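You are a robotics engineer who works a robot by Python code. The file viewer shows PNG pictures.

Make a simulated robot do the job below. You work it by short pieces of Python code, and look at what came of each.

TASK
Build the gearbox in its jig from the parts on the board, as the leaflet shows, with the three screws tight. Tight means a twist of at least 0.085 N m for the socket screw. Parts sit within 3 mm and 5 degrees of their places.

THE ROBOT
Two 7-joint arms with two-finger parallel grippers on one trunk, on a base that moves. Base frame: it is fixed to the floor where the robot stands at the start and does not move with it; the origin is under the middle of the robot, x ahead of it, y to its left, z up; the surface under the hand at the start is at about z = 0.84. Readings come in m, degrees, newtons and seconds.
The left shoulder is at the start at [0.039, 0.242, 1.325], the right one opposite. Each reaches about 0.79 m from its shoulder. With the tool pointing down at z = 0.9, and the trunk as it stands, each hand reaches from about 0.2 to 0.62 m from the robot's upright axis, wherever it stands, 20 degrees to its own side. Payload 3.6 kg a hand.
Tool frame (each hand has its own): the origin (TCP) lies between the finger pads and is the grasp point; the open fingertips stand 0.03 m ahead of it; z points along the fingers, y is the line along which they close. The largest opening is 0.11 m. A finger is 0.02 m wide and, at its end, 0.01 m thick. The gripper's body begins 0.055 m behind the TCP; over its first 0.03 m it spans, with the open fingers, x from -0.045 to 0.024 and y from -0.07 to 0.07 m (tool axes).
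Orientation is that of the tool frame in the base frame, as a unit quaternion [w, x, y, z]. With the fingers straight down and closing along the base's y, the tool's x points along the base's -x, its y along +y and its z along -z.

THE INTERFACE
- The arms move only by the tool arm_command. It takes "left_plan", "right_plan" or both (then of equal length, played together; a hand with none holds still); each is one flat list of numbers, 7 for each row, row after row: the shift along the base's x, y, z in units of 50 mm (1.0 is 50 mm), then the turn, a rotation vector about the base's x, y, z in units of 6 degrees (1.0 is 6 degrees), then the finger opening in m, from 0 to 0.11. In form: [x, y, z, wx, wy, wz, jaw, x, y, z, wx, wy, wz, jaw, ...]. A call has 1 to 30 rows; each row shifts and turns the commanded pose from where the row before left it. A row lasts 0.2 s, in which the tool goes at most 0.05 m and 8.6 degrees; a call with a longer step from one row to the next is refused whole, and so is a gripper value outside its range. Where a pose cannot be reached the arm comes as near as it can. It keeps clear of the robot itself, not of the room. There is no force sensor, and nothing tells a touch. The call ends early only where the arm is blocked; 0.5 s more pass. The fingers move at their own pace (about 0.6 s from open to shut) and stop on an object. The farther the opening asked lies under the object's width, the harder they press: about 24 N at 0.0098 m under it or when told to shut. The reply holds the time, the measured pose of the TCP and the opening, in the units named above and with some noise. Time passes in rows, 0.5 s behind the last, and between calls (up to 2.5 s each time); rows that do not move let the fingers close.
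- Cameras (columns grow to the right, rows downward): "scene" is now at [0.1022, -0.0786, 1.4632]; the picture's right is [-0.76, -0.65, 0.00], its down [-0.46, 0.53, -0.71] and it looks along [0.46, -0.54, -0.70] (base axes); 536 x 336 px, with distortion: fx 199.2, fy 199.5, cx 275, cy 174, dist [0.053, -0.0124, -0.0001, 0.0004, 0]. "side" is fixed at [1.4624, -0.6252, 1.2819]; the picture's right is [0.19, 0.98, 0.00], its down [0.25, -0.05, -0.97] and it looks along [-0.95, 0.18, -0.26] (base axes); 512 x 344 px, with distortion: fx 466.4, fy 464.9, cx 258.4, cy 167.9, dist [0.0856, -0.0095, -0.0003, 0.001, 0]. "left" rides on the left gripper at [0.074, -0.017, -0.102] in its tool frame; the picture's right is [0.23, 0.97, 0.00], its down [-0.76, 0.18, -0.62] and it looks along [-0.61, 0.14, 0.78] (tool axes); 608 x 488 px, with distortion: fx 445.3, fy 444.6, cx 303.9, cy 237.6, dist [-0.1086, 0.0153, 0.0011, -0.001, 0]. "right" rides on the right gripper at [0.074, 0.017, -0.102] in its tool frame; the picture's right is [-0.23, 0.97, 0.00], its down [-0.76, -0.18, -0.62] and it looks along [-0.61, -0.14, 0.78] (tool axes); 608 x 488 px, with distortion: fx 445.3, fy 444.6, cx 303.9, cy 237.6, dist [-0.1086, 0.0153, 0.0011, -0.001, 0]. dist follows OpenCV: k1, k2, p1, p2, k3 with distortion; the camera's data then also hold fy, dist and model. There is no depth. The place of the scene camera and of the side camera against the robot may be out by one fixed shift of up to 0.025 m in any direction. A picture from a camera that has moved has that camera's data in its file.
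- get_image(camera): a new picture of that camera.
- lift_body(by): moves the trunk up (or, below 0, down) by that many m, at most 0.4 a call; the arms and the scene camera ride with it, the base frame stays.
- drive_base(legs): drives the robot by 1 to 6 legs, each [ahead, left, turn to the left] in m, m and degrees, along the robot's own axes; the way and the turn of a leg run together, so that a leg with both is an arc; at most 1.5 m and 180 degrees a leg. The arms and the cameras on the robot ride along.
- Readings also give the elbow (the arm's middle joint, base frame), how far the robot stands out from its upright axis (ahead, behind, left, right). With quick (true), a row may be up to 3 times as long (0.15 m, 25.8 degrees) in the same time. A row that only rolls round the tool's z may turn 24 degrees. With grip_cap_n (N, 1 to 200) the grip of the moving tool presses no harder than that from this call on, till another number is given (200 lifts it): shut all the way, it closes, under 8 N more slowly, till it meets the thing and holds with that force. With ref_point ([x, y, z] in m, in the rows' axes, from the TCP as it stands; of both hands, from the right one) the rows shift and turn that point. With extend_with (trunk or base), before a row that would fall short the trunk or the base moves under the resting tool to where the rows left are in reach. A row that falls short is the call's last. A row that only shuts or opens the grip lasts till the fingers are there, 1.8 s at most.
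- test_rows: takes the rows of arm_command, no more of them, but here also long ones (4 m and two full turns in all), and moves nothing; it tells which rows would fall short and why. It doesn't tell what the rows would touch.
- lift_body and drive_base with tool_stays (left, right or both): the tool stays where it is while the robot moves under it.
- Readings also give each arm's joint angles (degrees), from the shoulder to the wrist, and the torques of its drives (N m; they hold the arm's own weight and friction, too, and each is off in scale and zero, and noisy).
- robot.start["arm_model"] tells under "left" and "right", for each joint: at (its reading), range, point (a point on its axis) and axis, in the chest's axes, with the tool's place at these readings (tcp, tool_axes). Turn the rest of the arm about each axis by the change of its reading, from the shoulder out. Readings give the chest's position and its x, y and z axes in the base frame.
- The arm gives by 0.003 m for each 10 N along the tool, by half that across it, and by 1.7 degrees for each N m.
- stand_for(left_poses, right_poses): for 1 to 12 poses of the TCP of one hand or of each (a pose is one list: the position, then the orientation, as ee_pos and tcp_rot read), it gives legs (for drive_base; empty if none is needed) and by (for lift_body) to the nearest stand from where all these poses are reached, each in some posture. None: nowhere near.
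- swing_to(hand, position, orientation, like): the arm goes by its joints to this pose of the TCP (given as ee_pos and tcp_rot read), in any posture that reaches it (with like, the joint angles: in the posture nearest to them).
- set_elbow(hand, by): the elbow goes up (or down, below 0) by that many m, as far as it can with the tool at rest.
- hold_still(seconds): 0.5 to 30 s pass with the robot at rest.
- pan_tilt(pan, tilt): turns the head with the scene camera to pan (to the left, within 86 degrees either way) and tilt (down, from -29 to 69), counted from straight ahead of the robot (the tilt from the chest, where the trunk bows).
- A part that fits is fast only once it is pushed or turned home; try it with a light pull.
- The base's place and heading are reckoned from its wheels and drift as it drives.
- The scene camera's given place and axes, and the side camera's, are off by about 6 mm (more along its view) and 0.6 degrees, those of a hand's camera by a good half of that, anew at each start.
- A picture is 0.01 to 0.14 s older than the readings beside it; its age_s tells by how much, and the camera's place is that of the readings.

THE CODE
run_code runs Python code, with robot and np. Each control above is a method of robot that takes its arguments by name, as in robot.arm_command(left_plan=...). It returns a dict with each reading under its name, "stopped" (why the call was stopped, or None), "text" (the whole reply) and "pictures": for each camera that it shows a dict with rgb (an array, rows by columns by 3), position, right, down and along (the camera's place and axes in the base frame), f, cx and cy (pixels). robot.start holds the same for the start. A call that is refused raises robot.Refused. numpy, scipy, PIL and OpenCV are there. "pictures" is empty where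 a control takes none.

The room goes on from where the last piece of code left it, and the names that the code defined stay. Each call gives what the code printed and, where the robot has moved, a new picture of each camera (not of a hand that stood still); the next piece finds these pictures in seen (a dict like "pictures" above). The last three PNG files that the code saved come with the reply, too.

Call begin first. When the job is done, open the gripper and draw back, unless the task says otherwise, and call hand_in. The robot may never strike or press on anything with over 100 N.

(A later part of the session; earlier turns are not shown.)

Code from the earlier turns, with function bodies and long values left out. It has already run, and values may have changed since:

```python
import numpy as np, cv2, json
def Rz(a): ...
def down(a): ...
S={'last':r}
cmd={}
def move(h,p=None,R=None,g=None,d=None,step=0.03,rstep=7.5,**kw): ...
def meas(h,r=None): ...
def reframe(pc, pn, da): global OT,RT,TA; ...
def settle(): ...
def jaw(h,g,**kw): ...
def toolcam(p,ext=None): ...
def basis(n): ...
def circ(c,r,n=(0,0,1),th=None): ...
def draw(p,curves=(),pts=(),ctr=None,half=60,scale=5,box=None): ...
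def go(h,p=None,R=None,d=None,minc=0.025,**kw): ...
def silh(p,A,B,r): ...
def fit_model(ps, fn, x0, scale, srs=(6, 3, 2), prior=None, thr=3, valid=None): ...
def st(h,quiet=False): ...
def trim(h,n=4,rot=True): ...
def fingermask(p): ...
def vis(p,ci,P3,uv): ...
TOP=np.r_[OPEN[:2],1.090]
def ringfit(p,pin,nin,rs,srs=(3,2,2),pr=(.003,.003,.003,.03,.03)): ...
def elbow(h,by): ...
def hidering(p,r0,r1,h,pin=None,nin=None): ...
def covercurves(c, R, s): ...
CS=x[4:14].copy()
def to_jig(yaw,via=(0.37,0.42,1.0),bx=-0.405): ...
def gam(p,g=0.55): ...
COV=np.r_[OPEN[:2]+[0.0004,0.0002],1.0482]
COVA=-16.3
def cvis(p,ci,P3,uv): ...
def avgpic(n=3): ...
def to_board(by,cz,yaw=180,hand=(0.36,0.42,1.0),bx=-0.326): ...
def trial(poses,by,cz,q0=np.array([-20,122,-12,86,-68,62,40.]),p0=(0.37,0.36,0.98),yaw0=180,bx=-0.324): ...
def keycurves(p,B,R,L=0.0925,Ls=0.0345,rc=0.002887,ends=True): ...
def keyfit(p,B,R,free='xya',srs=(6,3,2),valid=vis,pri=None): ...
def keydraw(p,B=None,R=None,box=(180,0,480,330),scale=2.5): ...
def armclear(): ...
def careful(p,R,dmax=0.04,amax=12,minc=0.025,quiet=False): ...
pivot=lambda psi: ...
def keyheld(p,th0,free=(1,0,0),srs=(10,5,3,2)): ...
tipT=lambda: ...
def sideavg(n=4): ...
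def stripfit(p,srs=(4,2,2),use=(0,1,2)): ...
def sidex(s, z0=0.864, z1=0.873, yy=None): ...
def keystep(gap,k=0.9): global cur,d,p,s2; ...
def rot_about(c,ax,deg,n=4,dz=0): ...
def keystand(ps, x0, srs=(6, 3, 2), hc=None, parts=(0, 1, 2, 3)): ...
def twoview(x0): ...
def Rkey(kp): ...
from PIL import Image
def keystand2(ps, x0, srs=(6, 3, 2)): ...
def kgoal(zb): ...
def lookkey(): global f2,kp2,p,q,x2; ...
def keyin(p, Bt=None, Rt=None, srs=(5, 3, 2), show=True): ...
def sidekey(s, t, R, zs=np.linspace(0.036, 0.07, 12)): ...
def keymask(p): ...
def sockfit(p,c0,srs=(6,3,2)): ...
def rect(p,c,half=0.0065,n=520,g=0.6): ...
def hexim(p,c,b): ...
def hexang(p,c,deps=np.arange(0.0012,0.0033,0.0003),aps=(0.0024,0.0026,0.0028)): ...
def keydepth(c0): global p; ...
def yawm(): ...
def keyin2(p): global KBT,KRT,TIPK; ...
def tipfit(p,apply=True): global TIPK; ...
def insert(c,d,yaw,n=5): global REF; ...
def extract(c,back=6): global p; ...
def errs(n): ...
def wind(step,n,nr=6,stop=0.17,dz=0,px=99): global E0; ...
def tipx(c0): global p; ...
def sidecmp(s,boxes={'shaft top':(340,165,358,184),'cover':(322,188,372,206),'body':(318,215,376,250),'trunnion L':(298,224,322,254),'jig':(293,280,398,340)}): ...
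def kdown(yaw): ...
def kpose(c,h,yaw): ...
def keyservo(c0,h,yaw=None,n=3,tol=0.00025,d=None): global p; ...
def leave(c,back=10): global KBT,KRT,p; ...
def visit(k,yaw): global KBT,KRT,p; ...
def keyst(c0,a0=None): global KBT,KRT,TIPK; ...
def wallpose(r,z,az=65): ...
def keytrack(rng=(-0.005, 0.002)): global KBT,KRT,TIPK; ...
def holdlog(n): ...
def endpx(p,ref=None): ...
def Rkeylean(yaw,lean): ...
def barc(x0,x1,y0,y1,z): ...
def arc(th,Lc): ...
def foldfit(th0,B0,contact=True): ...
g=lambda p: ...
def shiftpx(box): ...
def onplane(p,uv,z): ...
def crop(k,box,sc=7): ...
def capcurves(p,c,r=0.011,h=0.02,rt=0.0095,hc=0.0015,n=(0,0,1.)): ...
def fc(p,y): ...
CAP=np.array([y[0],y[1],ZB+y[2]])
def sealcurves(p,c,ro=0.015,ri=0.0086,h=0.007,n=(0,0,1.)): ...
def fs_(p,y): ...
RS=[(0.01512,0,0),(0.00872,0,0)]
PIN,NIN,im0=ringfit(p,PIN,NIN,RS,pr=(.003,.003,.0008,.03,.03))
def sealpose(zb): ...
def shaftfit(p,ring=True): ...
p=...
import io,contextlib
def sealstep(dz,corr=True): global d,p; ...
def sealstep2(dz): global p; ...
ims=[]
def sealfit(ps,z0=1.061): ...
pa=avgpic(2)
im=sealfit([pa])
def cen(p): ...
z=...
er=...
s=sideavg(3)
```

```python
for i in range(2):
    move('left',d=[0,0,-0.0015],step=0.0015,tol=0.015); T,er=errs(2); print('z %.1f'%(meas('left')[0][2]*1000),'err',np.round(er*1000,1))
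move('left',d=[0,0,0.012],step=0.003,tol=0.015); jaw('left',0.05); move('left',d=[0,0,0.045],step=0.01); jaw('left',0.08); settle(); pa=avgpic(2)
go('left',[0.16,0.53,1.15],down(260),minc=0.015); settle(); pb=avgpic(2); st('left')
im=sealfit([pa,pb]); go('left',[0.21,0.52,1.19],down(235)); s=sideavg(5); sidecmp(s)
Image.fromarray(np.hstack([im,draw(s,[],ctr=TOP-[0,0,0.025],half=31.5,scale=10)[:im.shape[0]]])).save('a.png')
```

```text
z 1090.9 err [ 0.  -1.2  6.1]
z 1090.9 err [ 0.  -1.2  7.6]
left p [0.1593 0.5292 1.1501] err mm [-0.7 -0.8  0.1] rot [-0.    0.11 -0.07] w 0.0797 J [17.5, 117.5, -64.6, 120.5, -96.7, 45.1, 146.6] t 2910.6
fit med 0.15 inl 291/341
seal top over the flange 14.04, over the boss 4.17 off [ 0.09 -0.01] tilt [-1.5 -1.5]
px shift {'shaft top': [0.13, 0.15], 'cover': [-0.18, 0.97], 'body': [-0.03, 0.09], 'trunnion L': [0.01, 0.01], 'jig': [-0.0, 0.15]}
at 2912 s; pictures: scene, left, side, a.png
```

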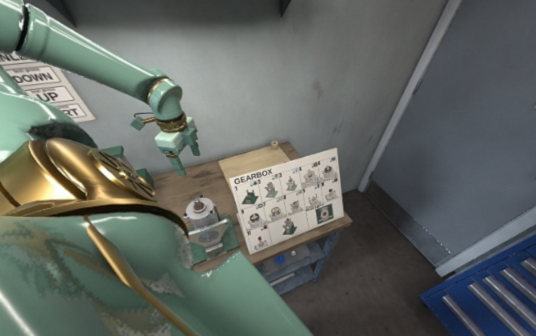

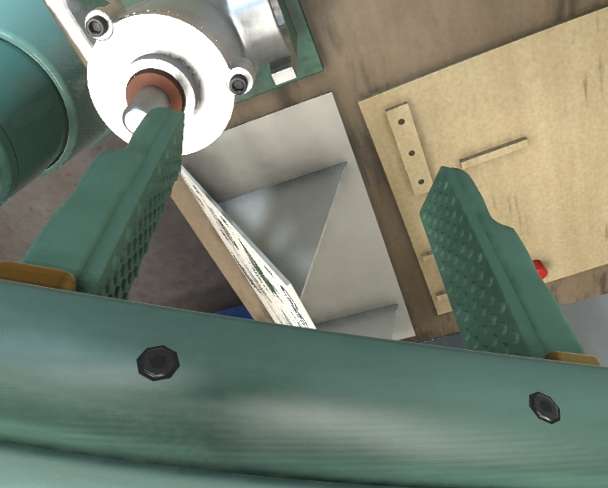

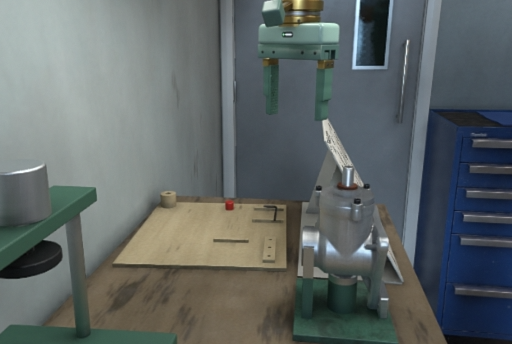

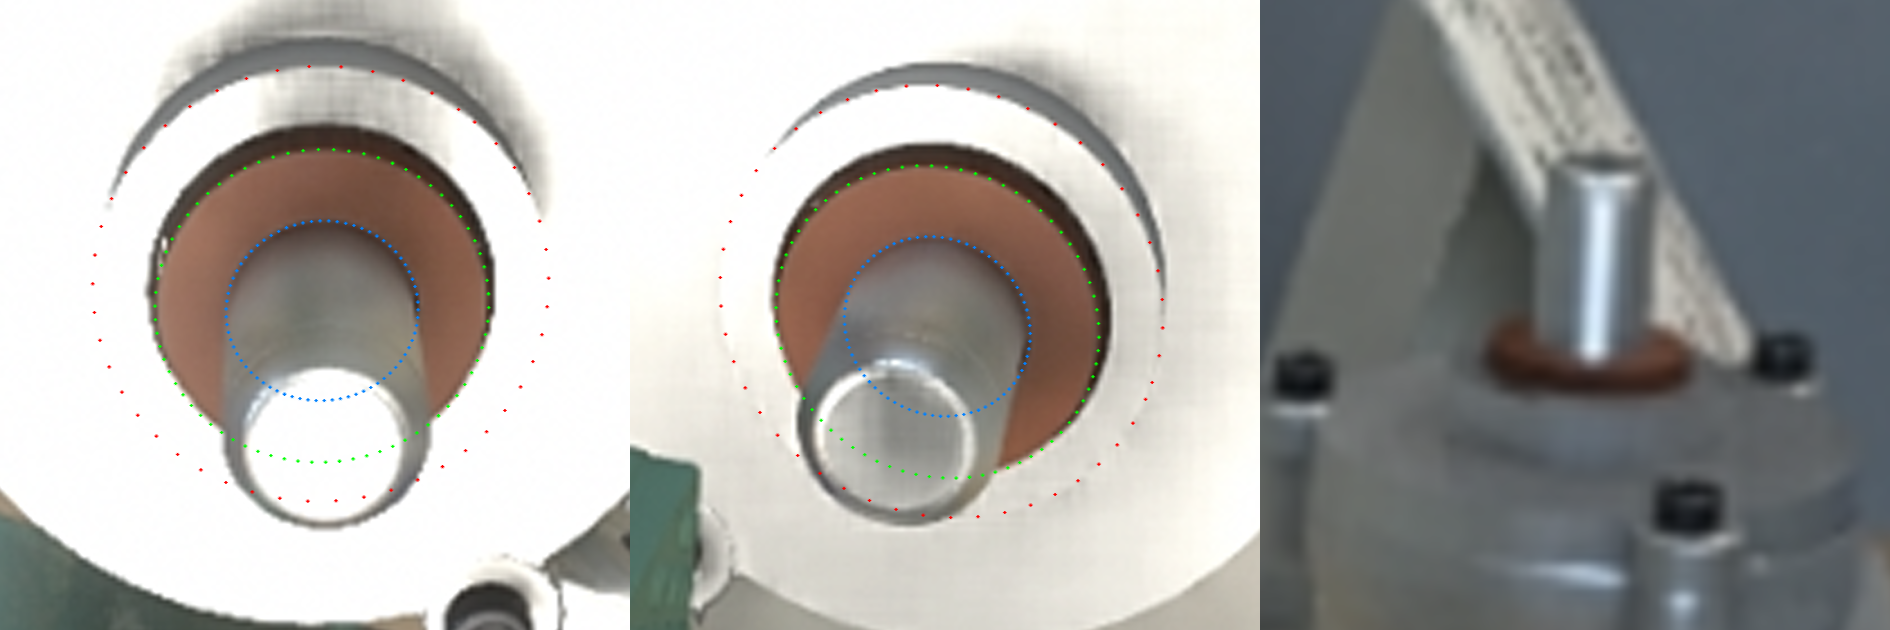

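```python
to_board(0.298,1.205,yaw=200,hand=(0.36,0.30,1.0),bx=-0.324)
careful([0.375,0.10,0.97],down(200),dmax=0.06,amax=30,quiet=True); settle(); st('left'); p=avgpic(2)
def capfit(p,c0,srs=(10,5,3,2)):
    f=lambda p,y:capcurves(p,c0+[y[0],y[1],0],0.01095,0.0193,0.01095,0.0)[1:]
    y=fit_model([p],f,np.zeros(2),[.001]*2,srs=srs,prior=[.01,.01],valid=vis); c=c0+[y[0],y[1],0]; d=c-p['tool'][0]; print('cap',np.round(c*1000,1),'cap - tcp',np.round(d*1000,2)); return c,d,[a for a,_ in f(p,y)]
c,d,cs=capfit(p,CAP,srs=(16,8,4,2)); Image.fromarray(draw(gam(p,0.8),cs,ctr=c,half=70,scale=5)).save('a.png')
```

```text
base (array([-0.326,  0.298]), np.float64(-70.04)) None [0.386, 0.32, 0.726, 0.608] []
chest [-0.3058  0.2522  1.2045] None []
left p [0.3421 0.2986 1.0035] err mm [0. 0. 0.] rot [0. 0. 0.] w 0.0797 J [18.7, 129.6, -60.9, 104.3, -63.2, 52.7, 46.7] t 2920.1
elbow [0.1605 0.4224 1.383 ]
   [-31 121  -4  80 -68  64  59] elbow [0.22 0.29 1.31] clear 0.096
left p [0.3756 0.0995 0.967 ] err mm [ 0.6 -0.5 -3. ] rot [ 0.2  -0.11 -0.12] w 0.0797 J [-30.8, 121.3, -4.0, 79.7, -67.7, 63.7, 59.4] t 2924.1
fit med 0.11 inl 85/86
cap [381.6  89.  869. ] cap - tcp [  6.17 -11.71 -98.25]
at 2924 s; pictures: scene, right, left, side, a.png
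```

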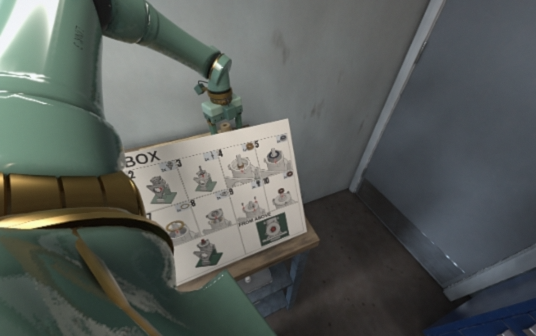

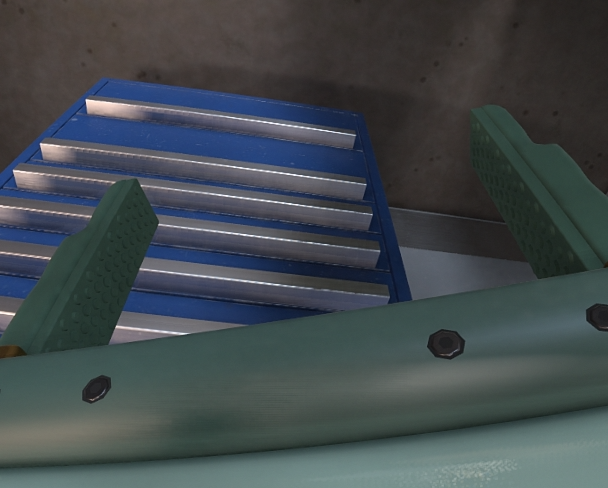

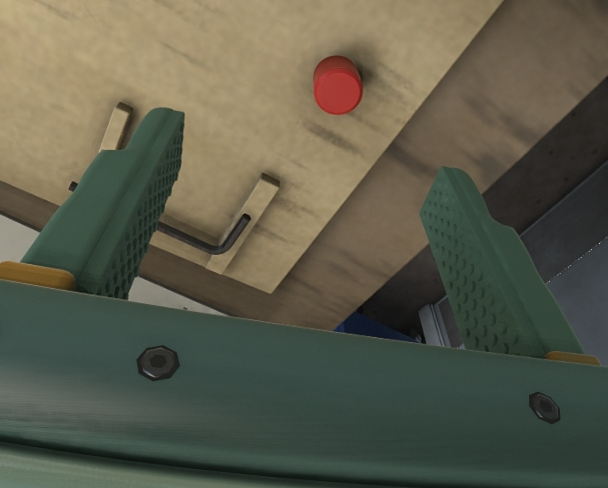

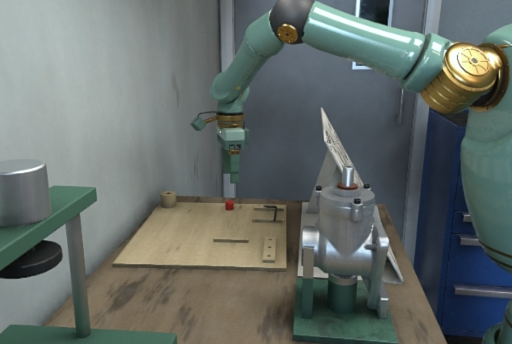

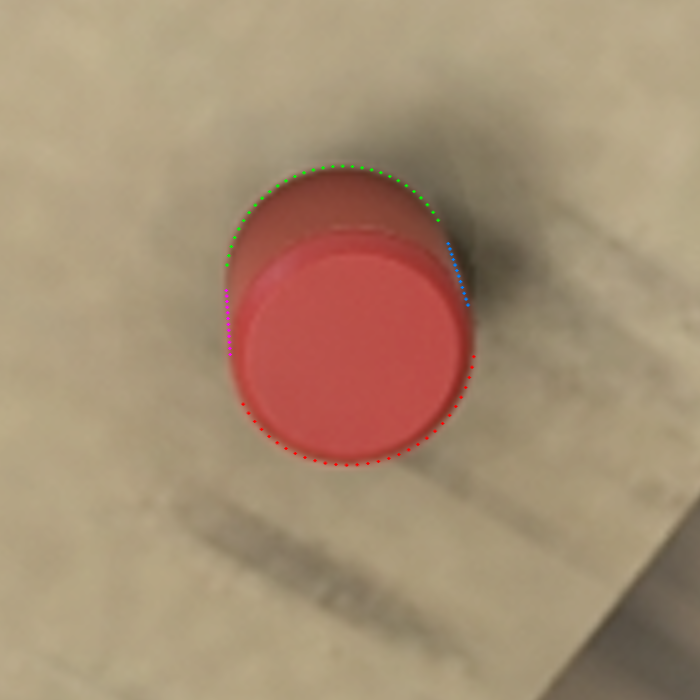

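```python
CAP=c.copy(); trim('left',1,rot=False)
go('left',d=[d[0],d[1],0.925-meas('left')[0][2]],g=0.045,step=0.012); settle(); p=avgpic(2); c,d,cs=capfit(p,CAP)
go('left',d=[d[0],d[1],0.900-p['tool'][0][2]],step=0.008); settle(); p=avgpic(2); c,d,cs=capfit(p,c); st('left')
go('left',d=[d[0]*0.8,d[1]*0.8,0.8850-p['tool'][0][2]],step=0.005); settle(); p=avgpic(2); c,d,cs=capfit(p,c); st('left')
jaw('left',0.029); jaw('left',0.0,grip_cap_n=15); settle(); p=avgpic(2); c,d,cs=capfit(p,c); PIN=p['tool'][1].T@d; st('left')
go('left',d=[0,0,0.04],step=0.008); settle(); p=avgpic(3)
def capin(p,pin,nin,srs=(4,2,2)):
    tc=toolcam(gam(p,0.8)); tc['fm']=fingermask(p); a_,b_,_=basis(nin)
    def f(q,x):
        n=nin+x[3]*a_+x[4]*b_; n=n/np.linalg.norm(n); return capcurves(q,pin+x[:3],0.01095,0.0193,0.01095,0.0,n)[1:3]+[(circ(pin+x[:3]+n*0.0016,0.0095,n),0)]
    x=fit_model([tc],f,np.zeros(5),[.001]*3+[.02]*2,srs=srs,valid=vis,prior=[.002,.002,.0006,.03,.03]); n=nin+x[3]*a_+x[4]*b_; n/=np.linalg.norm(n)
    print('in hand',np.round((pin+x[:3])*1000,2),'n',np.round(n,3)); return pin+x[:3],n,draw(tc,[a for a,_ in f(tc,x)],ctr=pin+[0,0,0.008],half=70,scale=5)
PIN,NIN,im=capin(p,PIN,np.array([0,0,-1.])); Image.fromarray(im).save('a.png')
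```

```text
trim [ 0.6 -0.5 -3. ] [ 0. -0. -0.] 1
fit med 0.07 inl 83/85
cap [381.7  88.2 869. ] cap - tcp [  0.35  -0.5  -57.3 ]
fit med 0.34 inl 82/84
cap [382.2  89.  869. ] cap - tcp [ -0.3    1.13 -29.48]
left p [0.3821 0.0876 0.8984] err mm [ 0.   0.4 -0.3] rot [ 0.2  -0.11 -0.12] w 0.0445 J [-50.5, 121.4, 6.9, 71.9, -62.7, 56.7, 59.0] t 2927.4
fit med 0.11 inl 82/84
cap [382.1  88.3 869. ] cap - tcp [ -0.28  -0.6  -17.27]
left p [0.3827 0.0886 0.8861] err mm [0.9 0.4 1. ] rot [ 0.2  -0.11 -0.12] w 0.0445 J [-53.5, 121.3, 8.3, 71.1, -61.8, 55.0, 59.1] t 2929.0
fit med 0.11 inl 46/46
cap [381.3  88.6 869. ] cap - tcp [ -1.14  -0.34 -17.31]
left p [0.3827 0.0886 0.8861] err mm [0.9 0.4 1. ] rot [ 0.2  -0.11 -0.12] w 0.0215 J [-53.6, 121.4, 8.3, 70.9, -61.8, 55.1, 59.0] t 2930.9
fit med 0.33 inl 79/88
in hand [-0.82 -0.32 16.39] n [ 0.006 -0.009 -1.   ]
at 2933 s; pictures: scene, left, side, a.png
```

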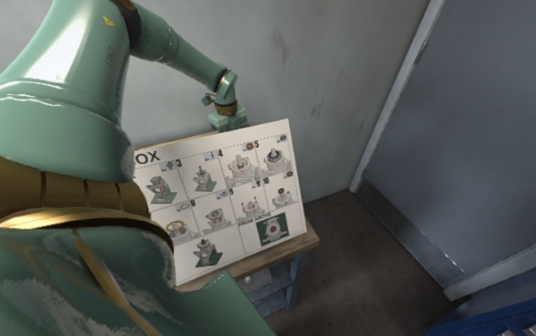

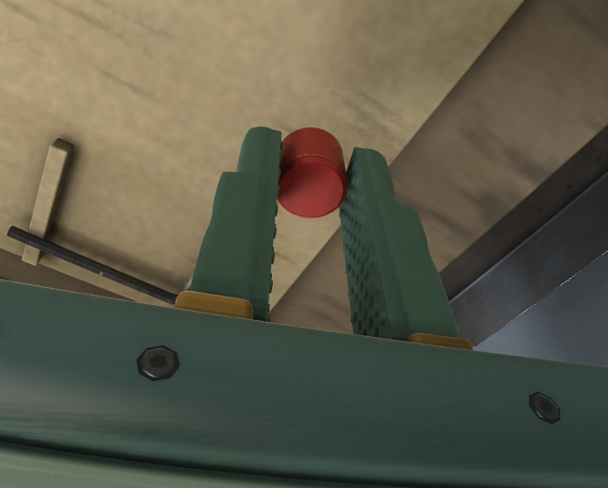

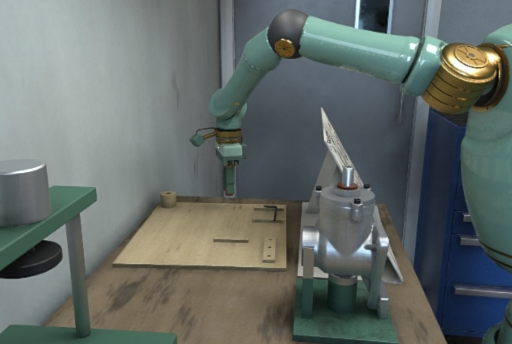

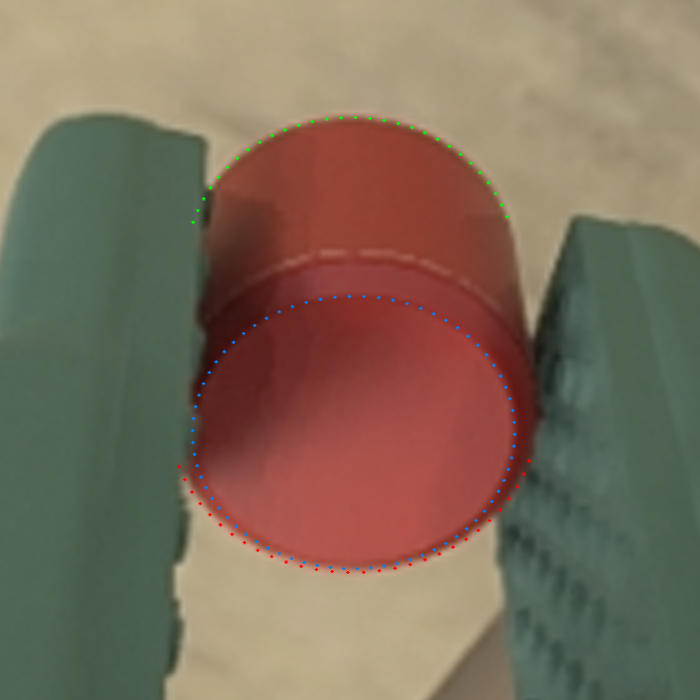

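```python
careful([0.37,0.20,0.99],down(200),dmax=0.06,amax=30,quiet=True)
to_jig(200,via=(0.37,0.35,0.99))
go('left',[0.21,0.52,1.19],down(235)); settle(); st('left'); p=avgpic(2)
def hidecap(p): return hidering(p,0.011,0,0.0215,pin=PIN+NIN*0.002,nin=NIN)
hidecap(p)
def reg_cover2(p):
    x=fit_model([p],lambda p,x:covercurves(COV+x[:3],Rz(COVA+np.degrees(x[3])),CS)[:7],np.zeros(4),[.001]*3+[.01],srs=(16,8,4,2),prior=[.01,.01,.001,.02],valid=cvis)
    print('cover shift',np.round(x[:3]*1000,2),'yaw %.2f'%np.degrees(x[3])); im=draw(p,[a for a,_ in covercurves(COV+x[:3],Rz(COVA+np.degrees(x[3])),CS)[:7]],ctr=COV,half=130,scale=2.5); reframe(COV[:2]+x[:2],COV[:2],np.degrees(x[3])*0.7); return im
im=reg_cover2(p); PIN,NIN,im1=capin(avgpic(3),PIN,NIN); elbow('left',-0.05); Image.fromarray(np.hstack([im,im1[:650]])).save('a.png')
```

```text
[ -1 121 -35  92 -68  60  54] elbow [0.2  0.37 1.35] clear 0.121
chest [-0.3194  0.2908  1.4412] None []
base (array([-0.4038,  0.5185]), np.float64(-70.24)) None [0.383, 0.314, 0.771, 0.608] []
left p [0.2899 0.5732 1.2301] err mm [0. 0. 0.] rot [0. 0. 0.] w 0.0215 J [3.0, 126.0, -59.6, 92.1, -52.4, 53.5, 34.0] t 2942.9
left p [0.2096 0.5204 1.1899] err mm [-0.4  0.4 -0.1] rot [-0.09  0.13 -0.14] w 0.0215 J [-13.2, 133.0, -51.3, 111.5, -43.0, 30.1, 86.0] t 2944.9
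fit med 0.11 inl 113/121
cover shift [ 1.49 -0.69  0.7 ] yaw 0.21
frame -102.51228212804615 [ 0.3813 -0.1261  0.    ] base (array([-0.4052,  0.5202]), np.float64(-70.39))
fit med 0.19 inl 79/85
in hand [-0.53 -0.33 16.02] n [ 0.011 -0.007 -1.   ]
None [0.0899 0.6879 1.5848] []
left p [0.2082 0.5208 1.1898] err mm [-0.2  0.4 -0.2] rot [-0.09  0.13 -0.14] w 0.0215 J [13.0, 121.5, -57.5, 111.5, -80.5, 49.6, 103.7] t 2946.2
at 2946 s; pictures: scene, right, left, side, a.png
```

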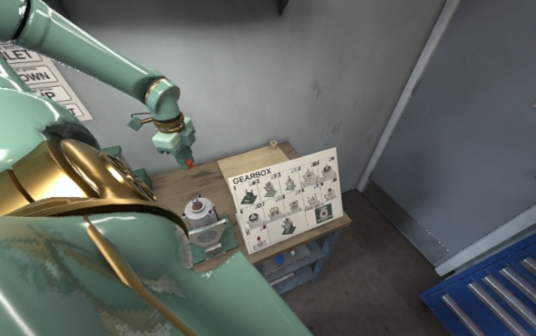

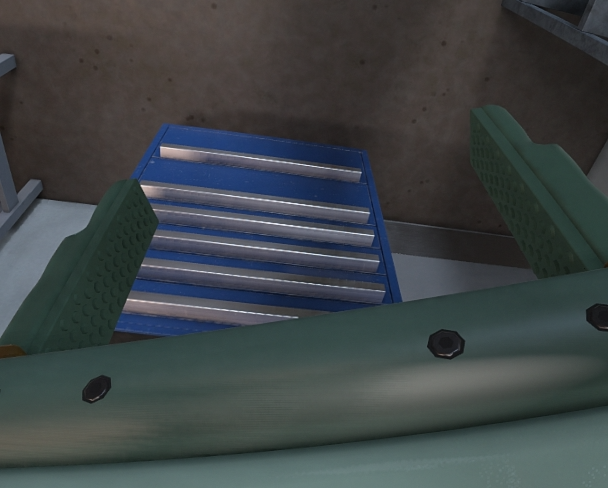

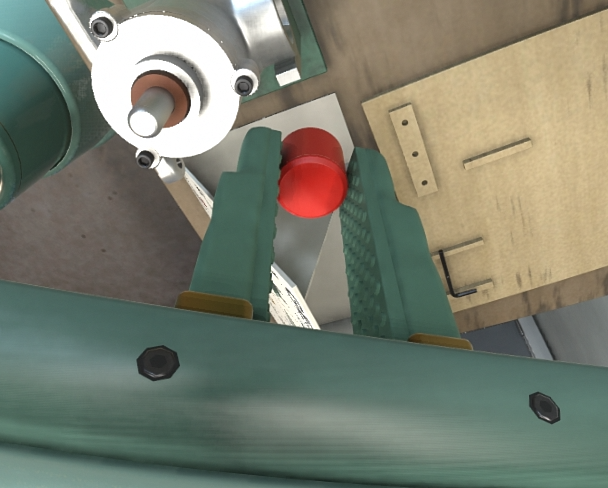

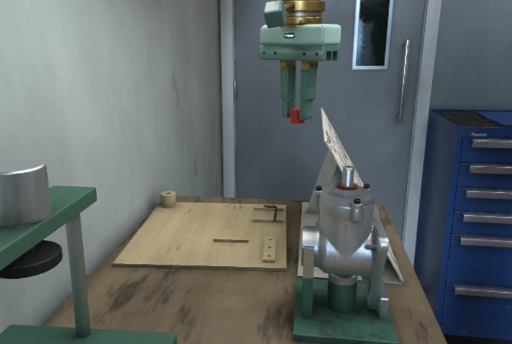

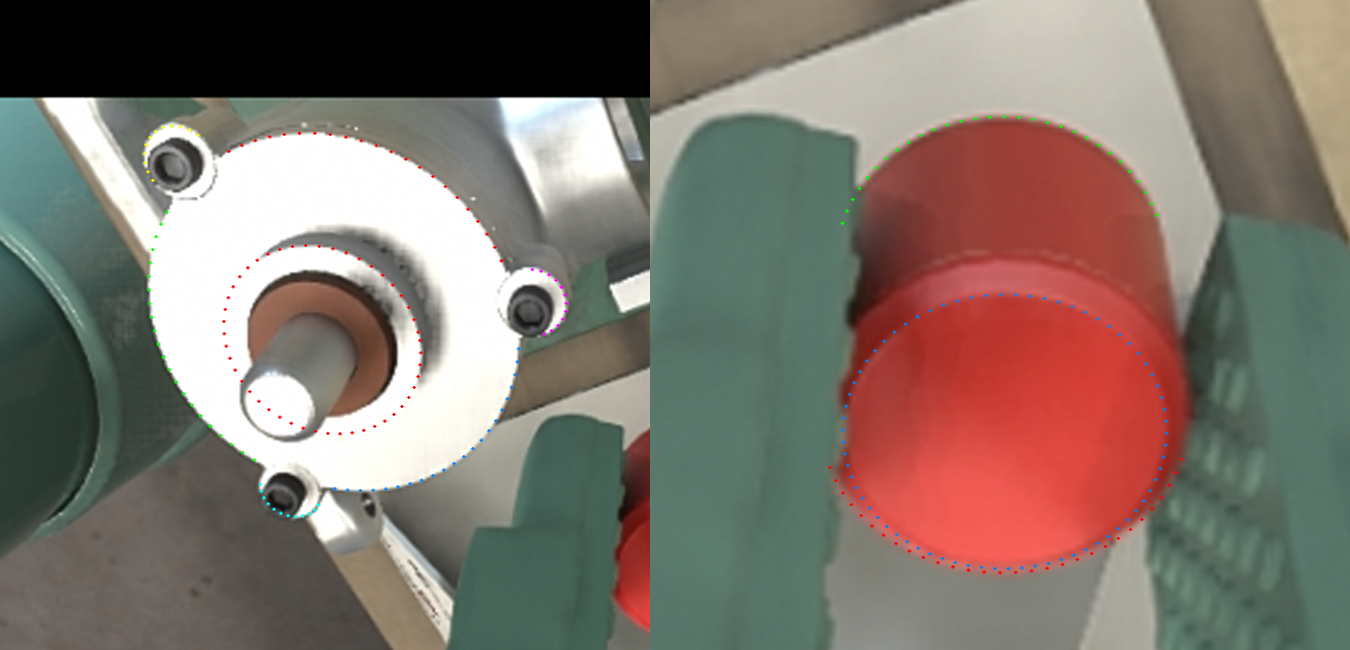

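```python
PIN=np.array([-0.0008,-0.00015,0.0164]); NIN=np.array([0,0,-1.]); PB=PIN+[0,0,0.0193]; Rs=down(185)
def shaftfit2(p):
    hidecap(p)
    def f(p,x):
        t=TOP+[x[0],x[1],x[2]]; u=np.array([0,0,1.]); return [(L_,0) for L_ in silh(p,t-u*0.004,t-u*0.027,0.0085)]+covercurves(COV+[x[0]+x[3],x[1]+x[4],x[2]],Rz(COVA),CS)[:7]
    val=lambda p,ci,P3,uv:vis(p,ci,P3,uv) if ci<2 else cvis(p,ci-2,P3,uv)
    x=fit_model([p],f,np.zeros(5),[.001]*5,srs=(6,3,2),prior=[.004,.004,.0007,.0002,.0002],valid=val); t,R=p['tool']; d=TOP+x[:3]-(t+R@PB)
    print('top - mouth',np.round(d*1000,2),'err',np.round((meas('left')[0]-cmd['left'][0])*1000,1)); return d,[a for a,_ in f(p,x)]+[circ(TOP+x[:3],0.0065)]
careful(TOP+[0,0,0.045]-Rs@PB,Rs,dmax=0.04,amax=30,quiet=True); settle(); p=avgpic(2); d,cs=shaftfit2(p); ims=[]
for h in(0.02,0.008,0.003,0.003):
    move('left',d=d*[0.9,0.9,1]+[0,0,h],step=0.006); settle(); p=avgpic(2); d,cs=shaftfit2(p)
    if h==0.02: ims.append(draw(gam(p,0.8),cs,box=(210,20,410,230),scale=3))
ims.append(draw(gam(p,0.8),cs,box=(210,20,410,230),scale=3)); st('left'); s=sideavg(4); ims.append(draw(s,[],ctr=TOP,half=26.25,scale=12)[:630]); Image.fromarray(np.hstack(ims)).save('a.png')
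```

```text
[ 13 125 -63 128 -94  39  76] elbow [0.08 0.69 1.6 ] clear 0.044
fit med 0.11 inl 86/91
top - mouth [ -0.4    1.31 -44.99] err [ 0.6 -1.9  1.2]
fit med 0.13 inl 87/92
top - mouth [ -0.76  -0.14 -20.51] err [ 2.1 -2.7  0.4]
fit med 0.15 inl 80/88
top - mouth [-0.08  0.14 -8.1 ] err [ 1.1 -1.9  1. ]
fit med 0.15 inl 77/85
top - mouth [ 0.69 -0.12 -3.81] err [ 2.4 -2.1  2.1]
fit med 0.12 inl 78/84
top - mouth [-0.8  -0.41 -2.57] err [ 1.7 -1.7  0.5]
left p [0.1315 0.5339 1.1278] err mm [ 1.7 -1.7  0.5] rot [-0.14 -0.18 -0.03] w 0.0215 J [9.3, 118.1, -63.9, 125.7, -104.2, 36.2, 85.6] t 2955.3
at 2955 s; pictures: scene, left, side, a.png
```

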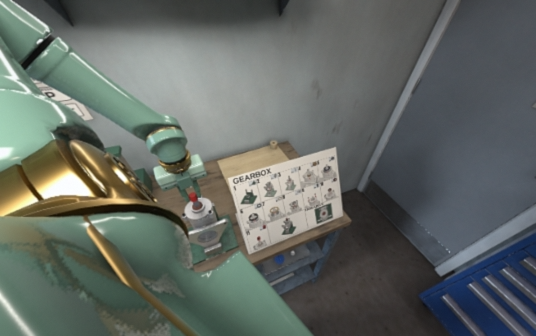

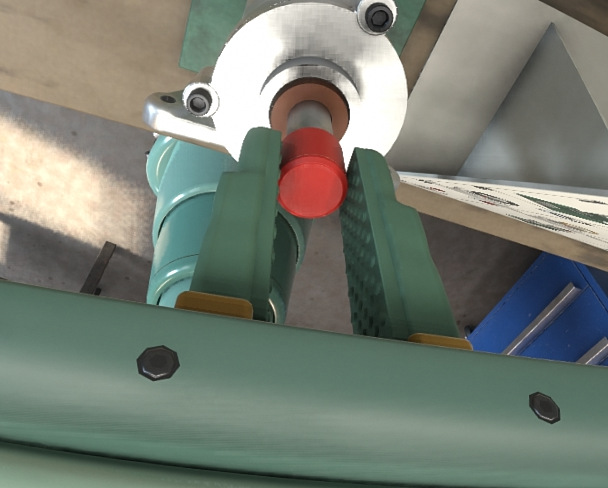

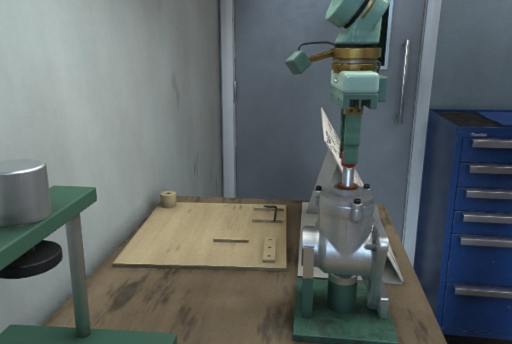

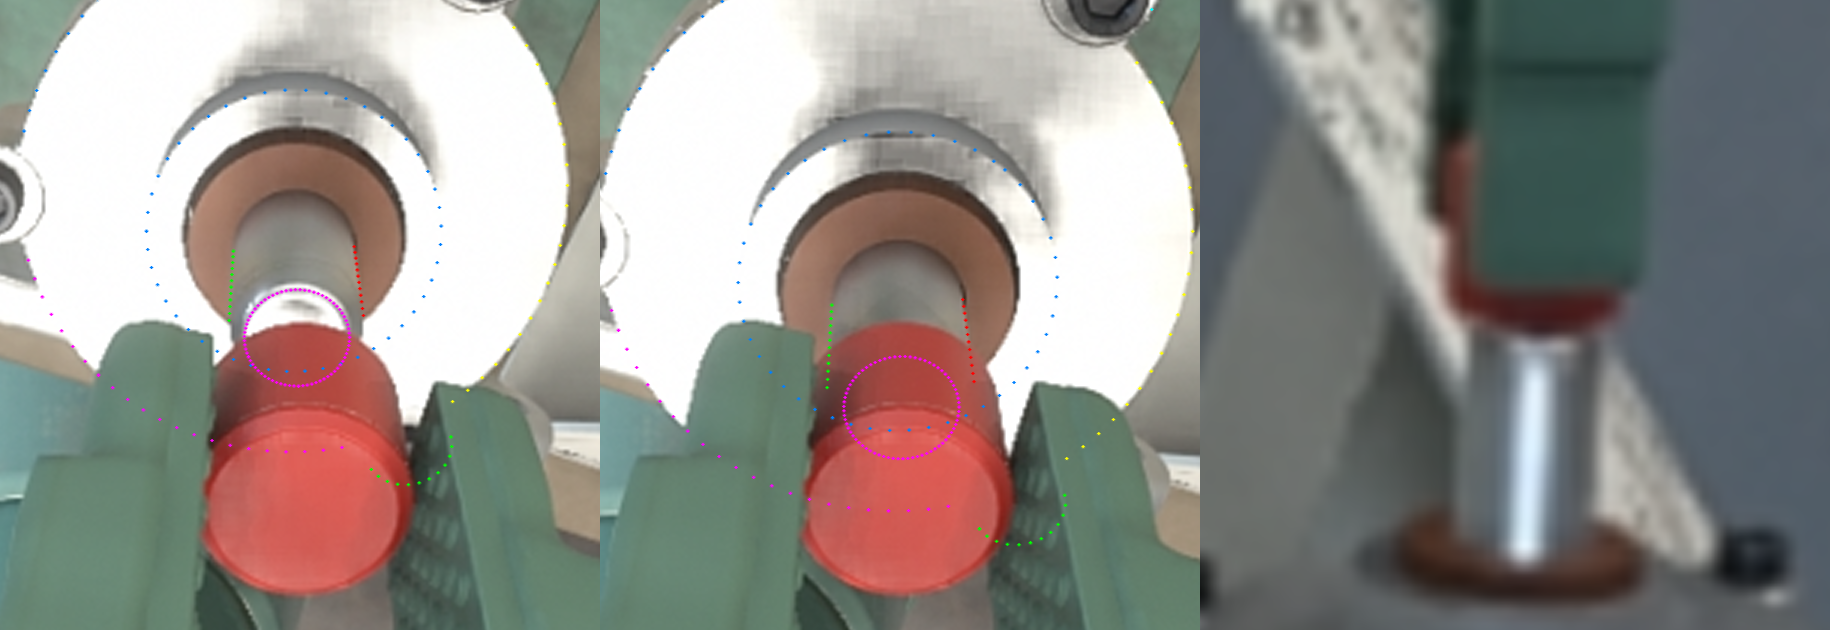

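```python
def capstep(dz,corr):
    global p,d
    move('left',d=(np.r_[d[:2]*0.6,0] if corr else 0)+np.array([0,0,-dz]),step=0.002,tol=0.012); settle(); p=avgpic(2); d,cs=shaftfit2(p)
    with contextlib.redirect_stdout(io.StringIO()): pin,nin,_=capin(p,PIN,NIN)
    er=meas('left')[0]-cmd['left'][0]; tl=np.degrees(np.arccos(min(1,nin@NIN))); print('     in hand',np.round((pin-PIN)*1000,1),'tilt %.1f'%tl,S['last']['left_grip_width'])
    return er[2]>0.0035 or tl>4,draw(gam(p,0.8),[],box=(255,80,365,230),scale=2)
ims=[]
for dz,corr in((0.0015,1),(0.0015,1),(0.002,1),(0.002,1),(0.003,0),(0.003,0),(0.003,0),(0.003,0),(0.002,0),(0.0015,0),(0.0015,0)):
    bad,im=capstep(dz,corr); ims.append(im)
    if bad: break
s=sideavg(3); sidecmp(s,{'flange':(378,226,394,290),'body':(318,215,376,250)}); Image.fromarray(np.hstack(ims[::2]+[draw(s,[],ctr=TOP-[0,0,0.01],half=25,scale=6)])).save('a.png')
```

```text
fit med 0.14 inl 73/84
top - mouth [-0.09 -0.48 -0.88] err [ 1.4 -0.1  1.4]
     in hand [-0.  -0.2 -0.3] tilt 0.3 0.0215
fit med 0.14 inl 72/81
top - mouth [0.27 0.66 0.5 ] err [ 1.2 -2.5  0.6]
     in hand [ 0.  -0.2 -0.3] tilt 0.2 0.0215
fit med 0.13 inl 70/82
top - mouth [0.35 0.18 2.74] err [ 1.7 -1.9  0.7]
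     in hand [-0.  -0.2 -0.3] tilt 0.3 0.0215
fit med 0.12 inl 71/80
top - mouth [-0.34 -0.15  4.28] err [ 2.3 -1.6  0.9]
     in hand [-0.  -0.2 -0.3] tilt 0.4 0.0215
fit med 0.18 inl 69/79
top - mouth [-0.33  0.02  7.56] err [ 2.3 -1.2  1. ]
     in hand [ 0.  -0.2 -0.4] tilt 0.5 0.0215
fit med 0.16 inl 74/83
top - mouth [-0.84 -0.47 10.67] err [ 1.5 -1.2  0.4]
     in hand [-0.  -0.1 -0.3] tilt 0.6 0.0215
fit med 0.16 inl 68/80
top - mouth [-0.58 -0.32 13.58] err [ 1.3 -0.7  1. ]
     in hand [ 0.  -0.1 -0.3] tilt 0.5 0.0215
fit med 0.18 inl 68/83
top - mouth [-0.47  0.   16.41] err [ 2.4 -1.3  0.9]
     in hand [ 0.1 -0.2 -0.5] tilt 0.5 0.0215
fit med 0.19 inl 74/84
top - mouth [-0.71 -0.44 18.24] err [ 2.4 -1.4  1.2]
     in hand [ 0.2 -0.2 -0.6] tilt 0.5 0.0215
fit med 0.19 inl 74/84
top - mouth [-0.56 -0.32 18.29] err [ 2.3 -1.5  2.5]
     in hand [ 0.2 -0.2 -0.7] tilt 0.5 0.0215
fit med 0.19 inl 73/83
top - mouth [-0.57 -0.35 18.35] err [ 2.3 -1.5  3.9]
     in hand [ 0.2 -0.2 -0.6] tilt 0.3 0.0215
px shift {'flange': [-0.04, 0.06], 'body': [0.0, 0.02]}
at 2968 s; pictures: scene, left, side, a.png
```

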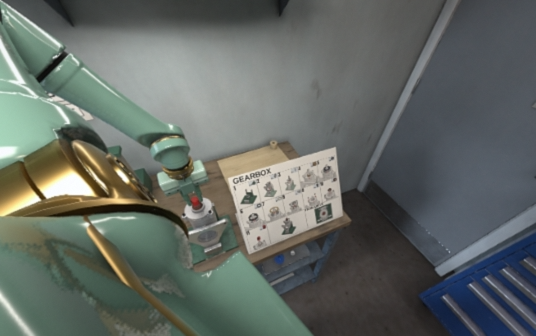

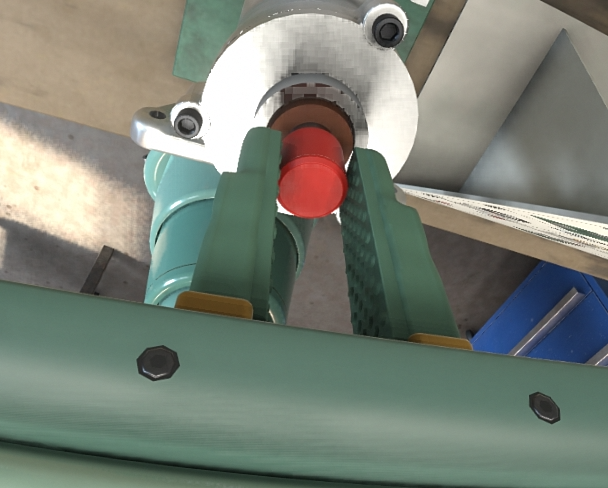

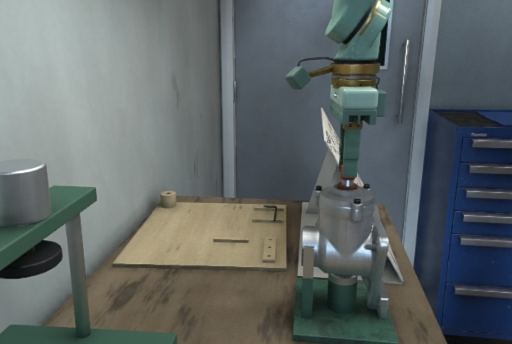

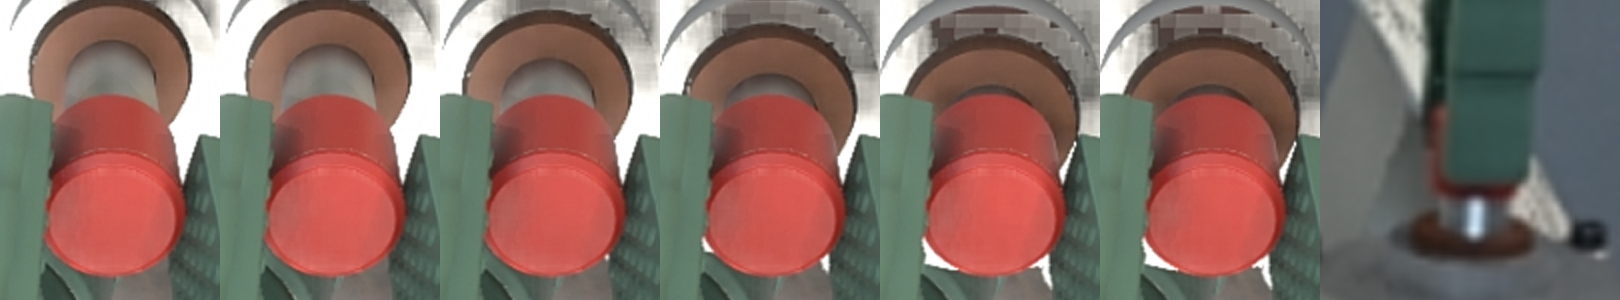

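```python
move('left',d=[0,0,0.0028],tol=0.012); settle(); jaw('left',0.04,grip_cap_n=200); settle(); move('left',d=[0,0,0.035],step=0.008); settle(); st('left'); s0=sideavg(4)
jaw('left',0.004); settle(); zt_=1.090-0.0183+0.021+0.030; move('left',d=[0,0,zt_+0.004-meas('left')[0][2]],step=0.003); settle()
for i in range(9):
    move('left',d=[0,0,-0.0015],step=0.0015,tol=0.015); T,er=errs(2); print('z %.1f'%(meas('left')[0][2]*1000),'err',np.round(er*1000,1))
    if er[2]>0.006: break
move('left',d=[0,0,0.02],step=0.004,tol=0.015); move('left',d=[0,0,0.03],step=0.01); go('left',[0.19,0.53,1.17],down(215),g=0.11,minc=0.015); settle(); s1=sideavg(5); sidecmp(s1)
Image.fromarray(np.hstack([draw(s_,[],ctr=TOP-[0,0,0.018],half=32,scale=10) for s_ in(s0,s1)])).save('a.png')
```

```text
left p [0.1326 0.5342 1.1419] err mm [ 3.  -1.5  0.8] rot [-0.04 -0.25 -0.03] w 0.0403 J [10.4, 120.5, -63.7, 126.8, -101.0, 36.7, 82.8] t 2972.0
z 1125.4 err [ 1.9 -1.2  0.6]
z 1123.3 err [ 1.1 -2.3  0. ]
z 1122.7 err [ 1.6 -1.1  0.9]
z 1121.4 err [ 1.3 -1.7  1.1]
z 1121.3 err [ 1.2 -2.   2.5]
z 1121.3 err [ 1.3 -1.7  4. ]
z 1121.2 err [ 1.4 -1.6  5.4]
z 1121.2 err [ 1.5 -1.7  6.9]
px shift {'shaft top': [0.67, -0.68], 'cover': [-0.63, 1.14], 'body': [0.01, 0.01], 'trunnion L': [0.01, 0.0], 'jig': [-0.01, 0.13]}
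at 2991 s; pictures: scene, left, side, a.png
```

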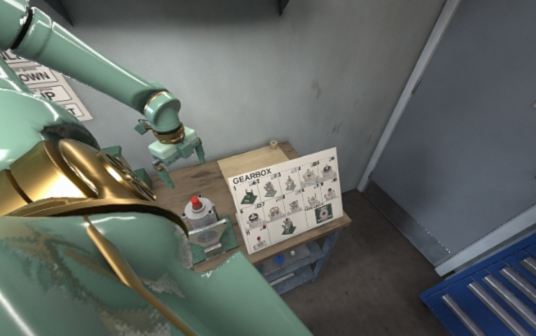

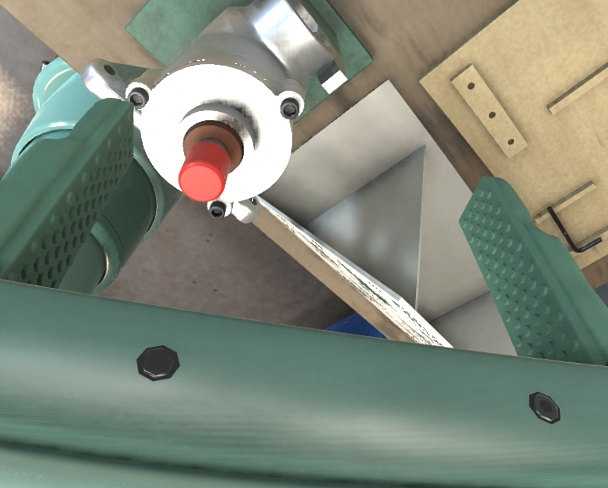

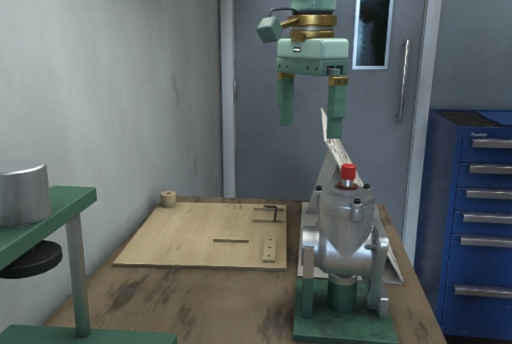

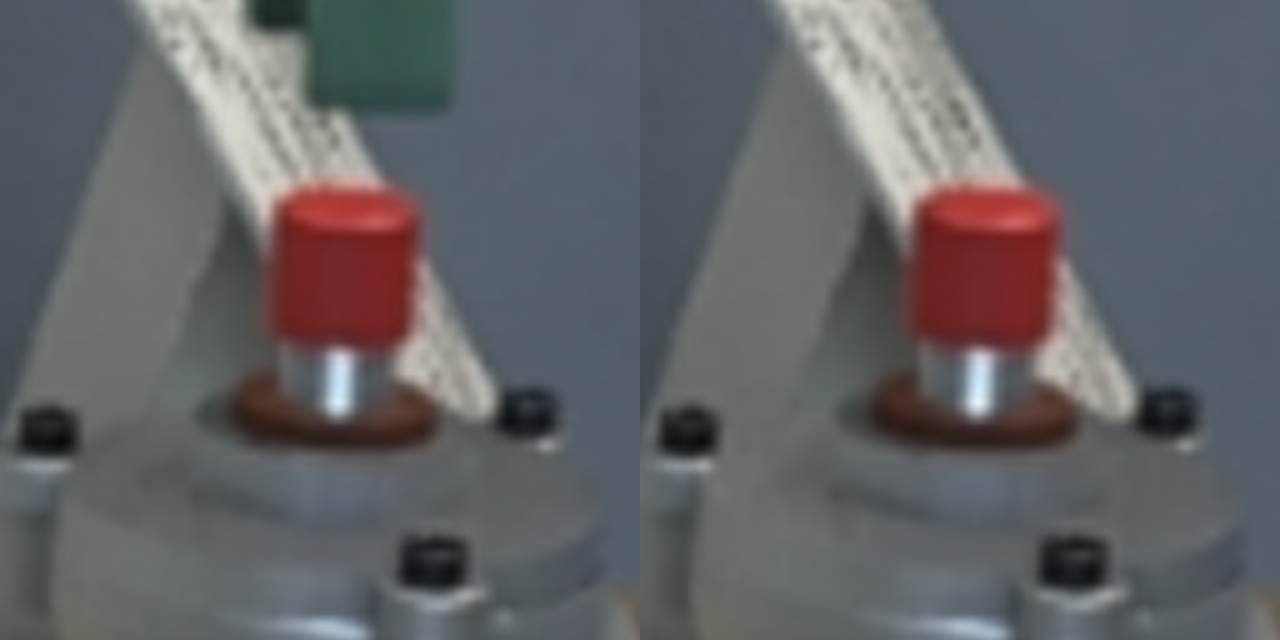

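```python
go('left',[0.135,0.53,1.19],down(185),minc=0.02); settle(); pa=avgpic(3); im=sealfit([pa])
go('left',[0.26,0.64,1.28],down(200)); robot.hold_still(seconds=5); settle(); st('left'); s=sideavg(5); sidecmp(s,{'flange':(378,226,394,290),'body':(318,215,376,250),'trunnion L':(298,224,322,254),'jig':(293,280,398,340)}); print(armclear(),S['last']['right_grip_width'])
Image.fromarray(np.hstack([draw(gam(pa,1.3),[],box=(180,0,440,200),scale=4),draw(s,[],box=(100,144,400,344),scale=4)[:, 240:]])).save('a.png')
```

```text
fit med 0.13 inl 146/163
seal top over the flange 21.99, over the boss 12.13 off [3.75 0.99] tilt [ 1.5 -0.3]
left p [0.2624 0.6402 1.2806] err mm [2.4 0.2 0.6] rot [-0.26  0.01 -0.27] w 0.1102 J [27.3, 134.0, -73.2, 98.8, -65.8, 64.1, 30.4] t 3000.2
px shift {'flange': [-0.01, 0.15], 'body': [-0.04, 0.07], 'trunnion L': [-0.01, -0.3], 'jig': [-0.0, 0.29]}
0.20084566672086068 0.11
at 3000 s; pictures: scene, left, side, a.png
```

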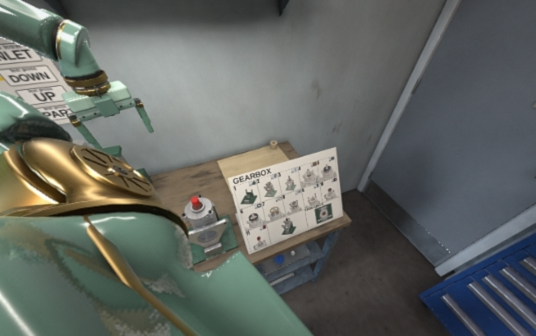

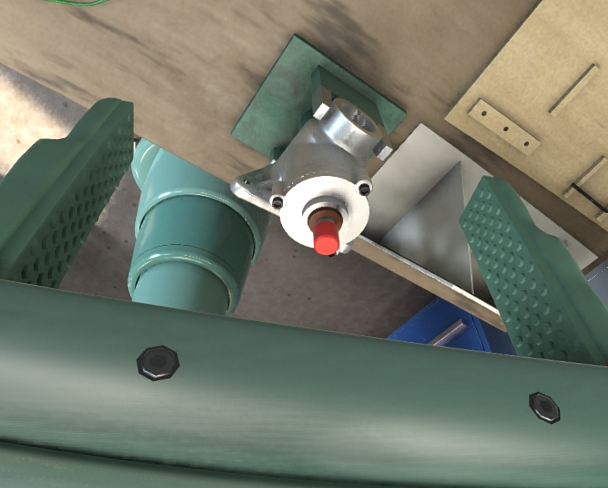

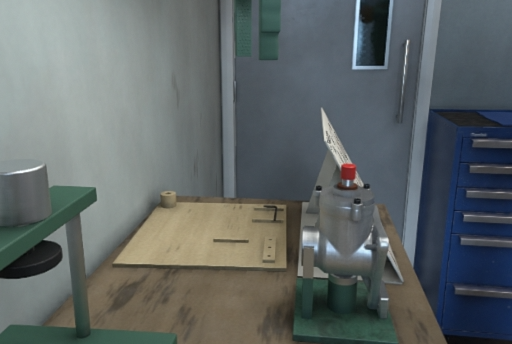

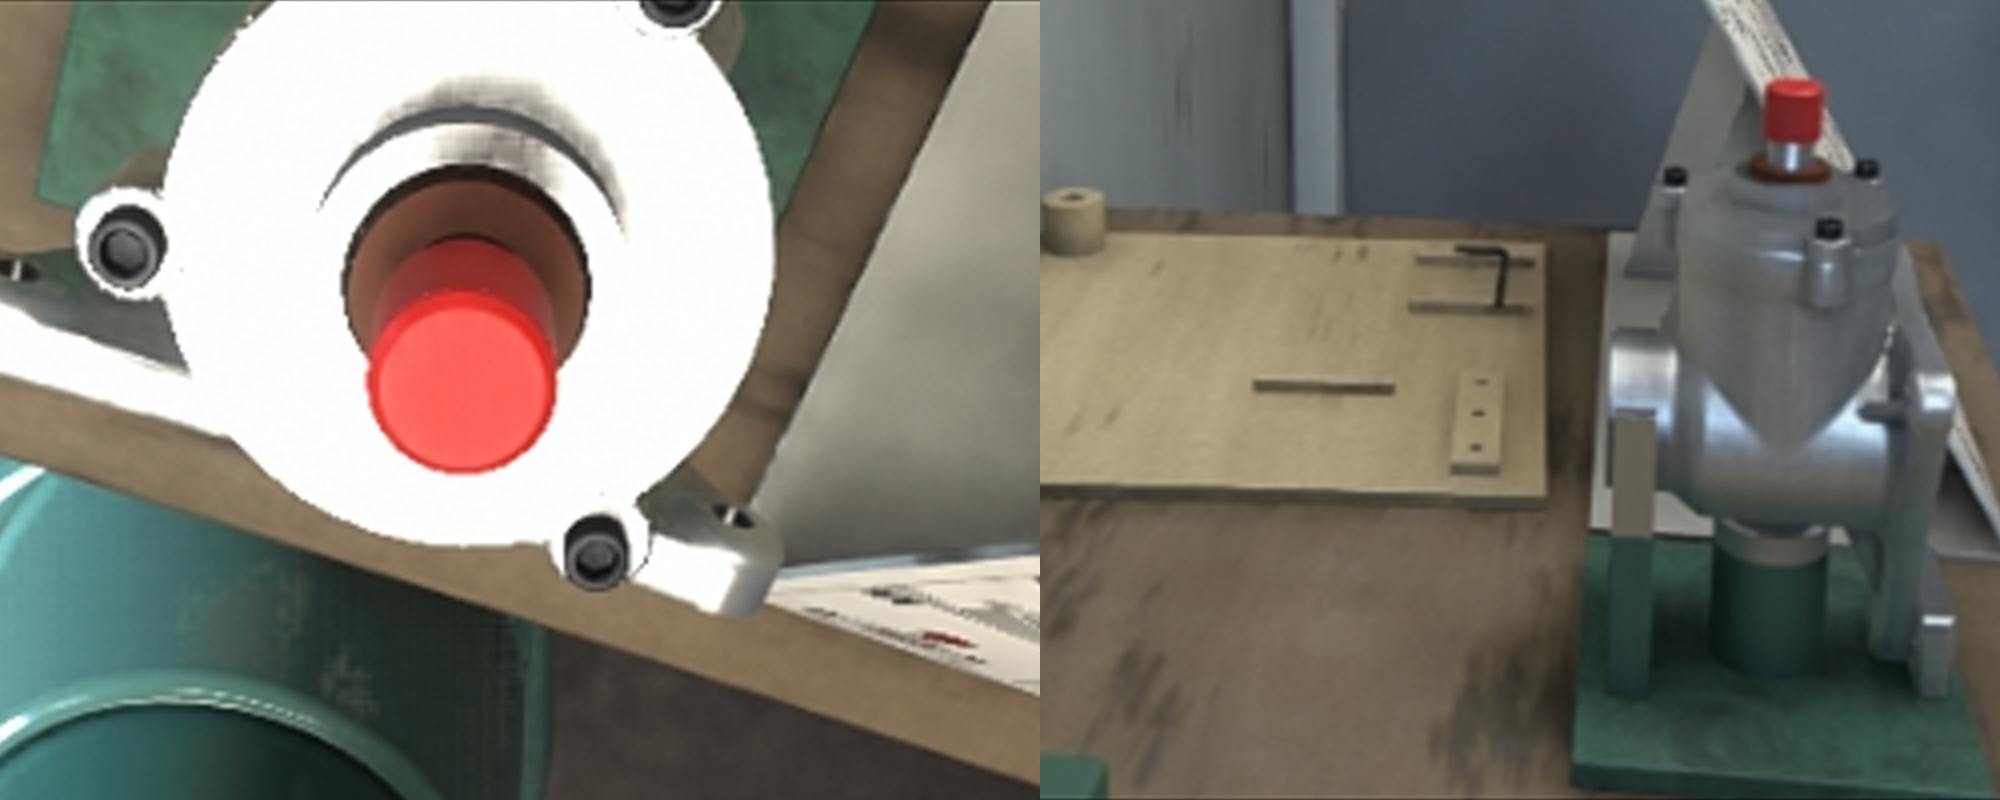

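```python
from PIL import Image
for c in ["side","scene","left"]:
    r=robot.get_image(camera=c)
    p=r["pictures"][c]["rgb"]
    im=Image.fromarray(np.asarray(p).astype(np.uint8))
    im=im.resize((im.width*2,im.height*2),Image.LANCZOS)
    im.save(f"final_{c}.png")
print(r["text"][:1500])
```

```text
taken
at 3000 s; pictures: final_side.png, final_scene.png, final_left.png
```

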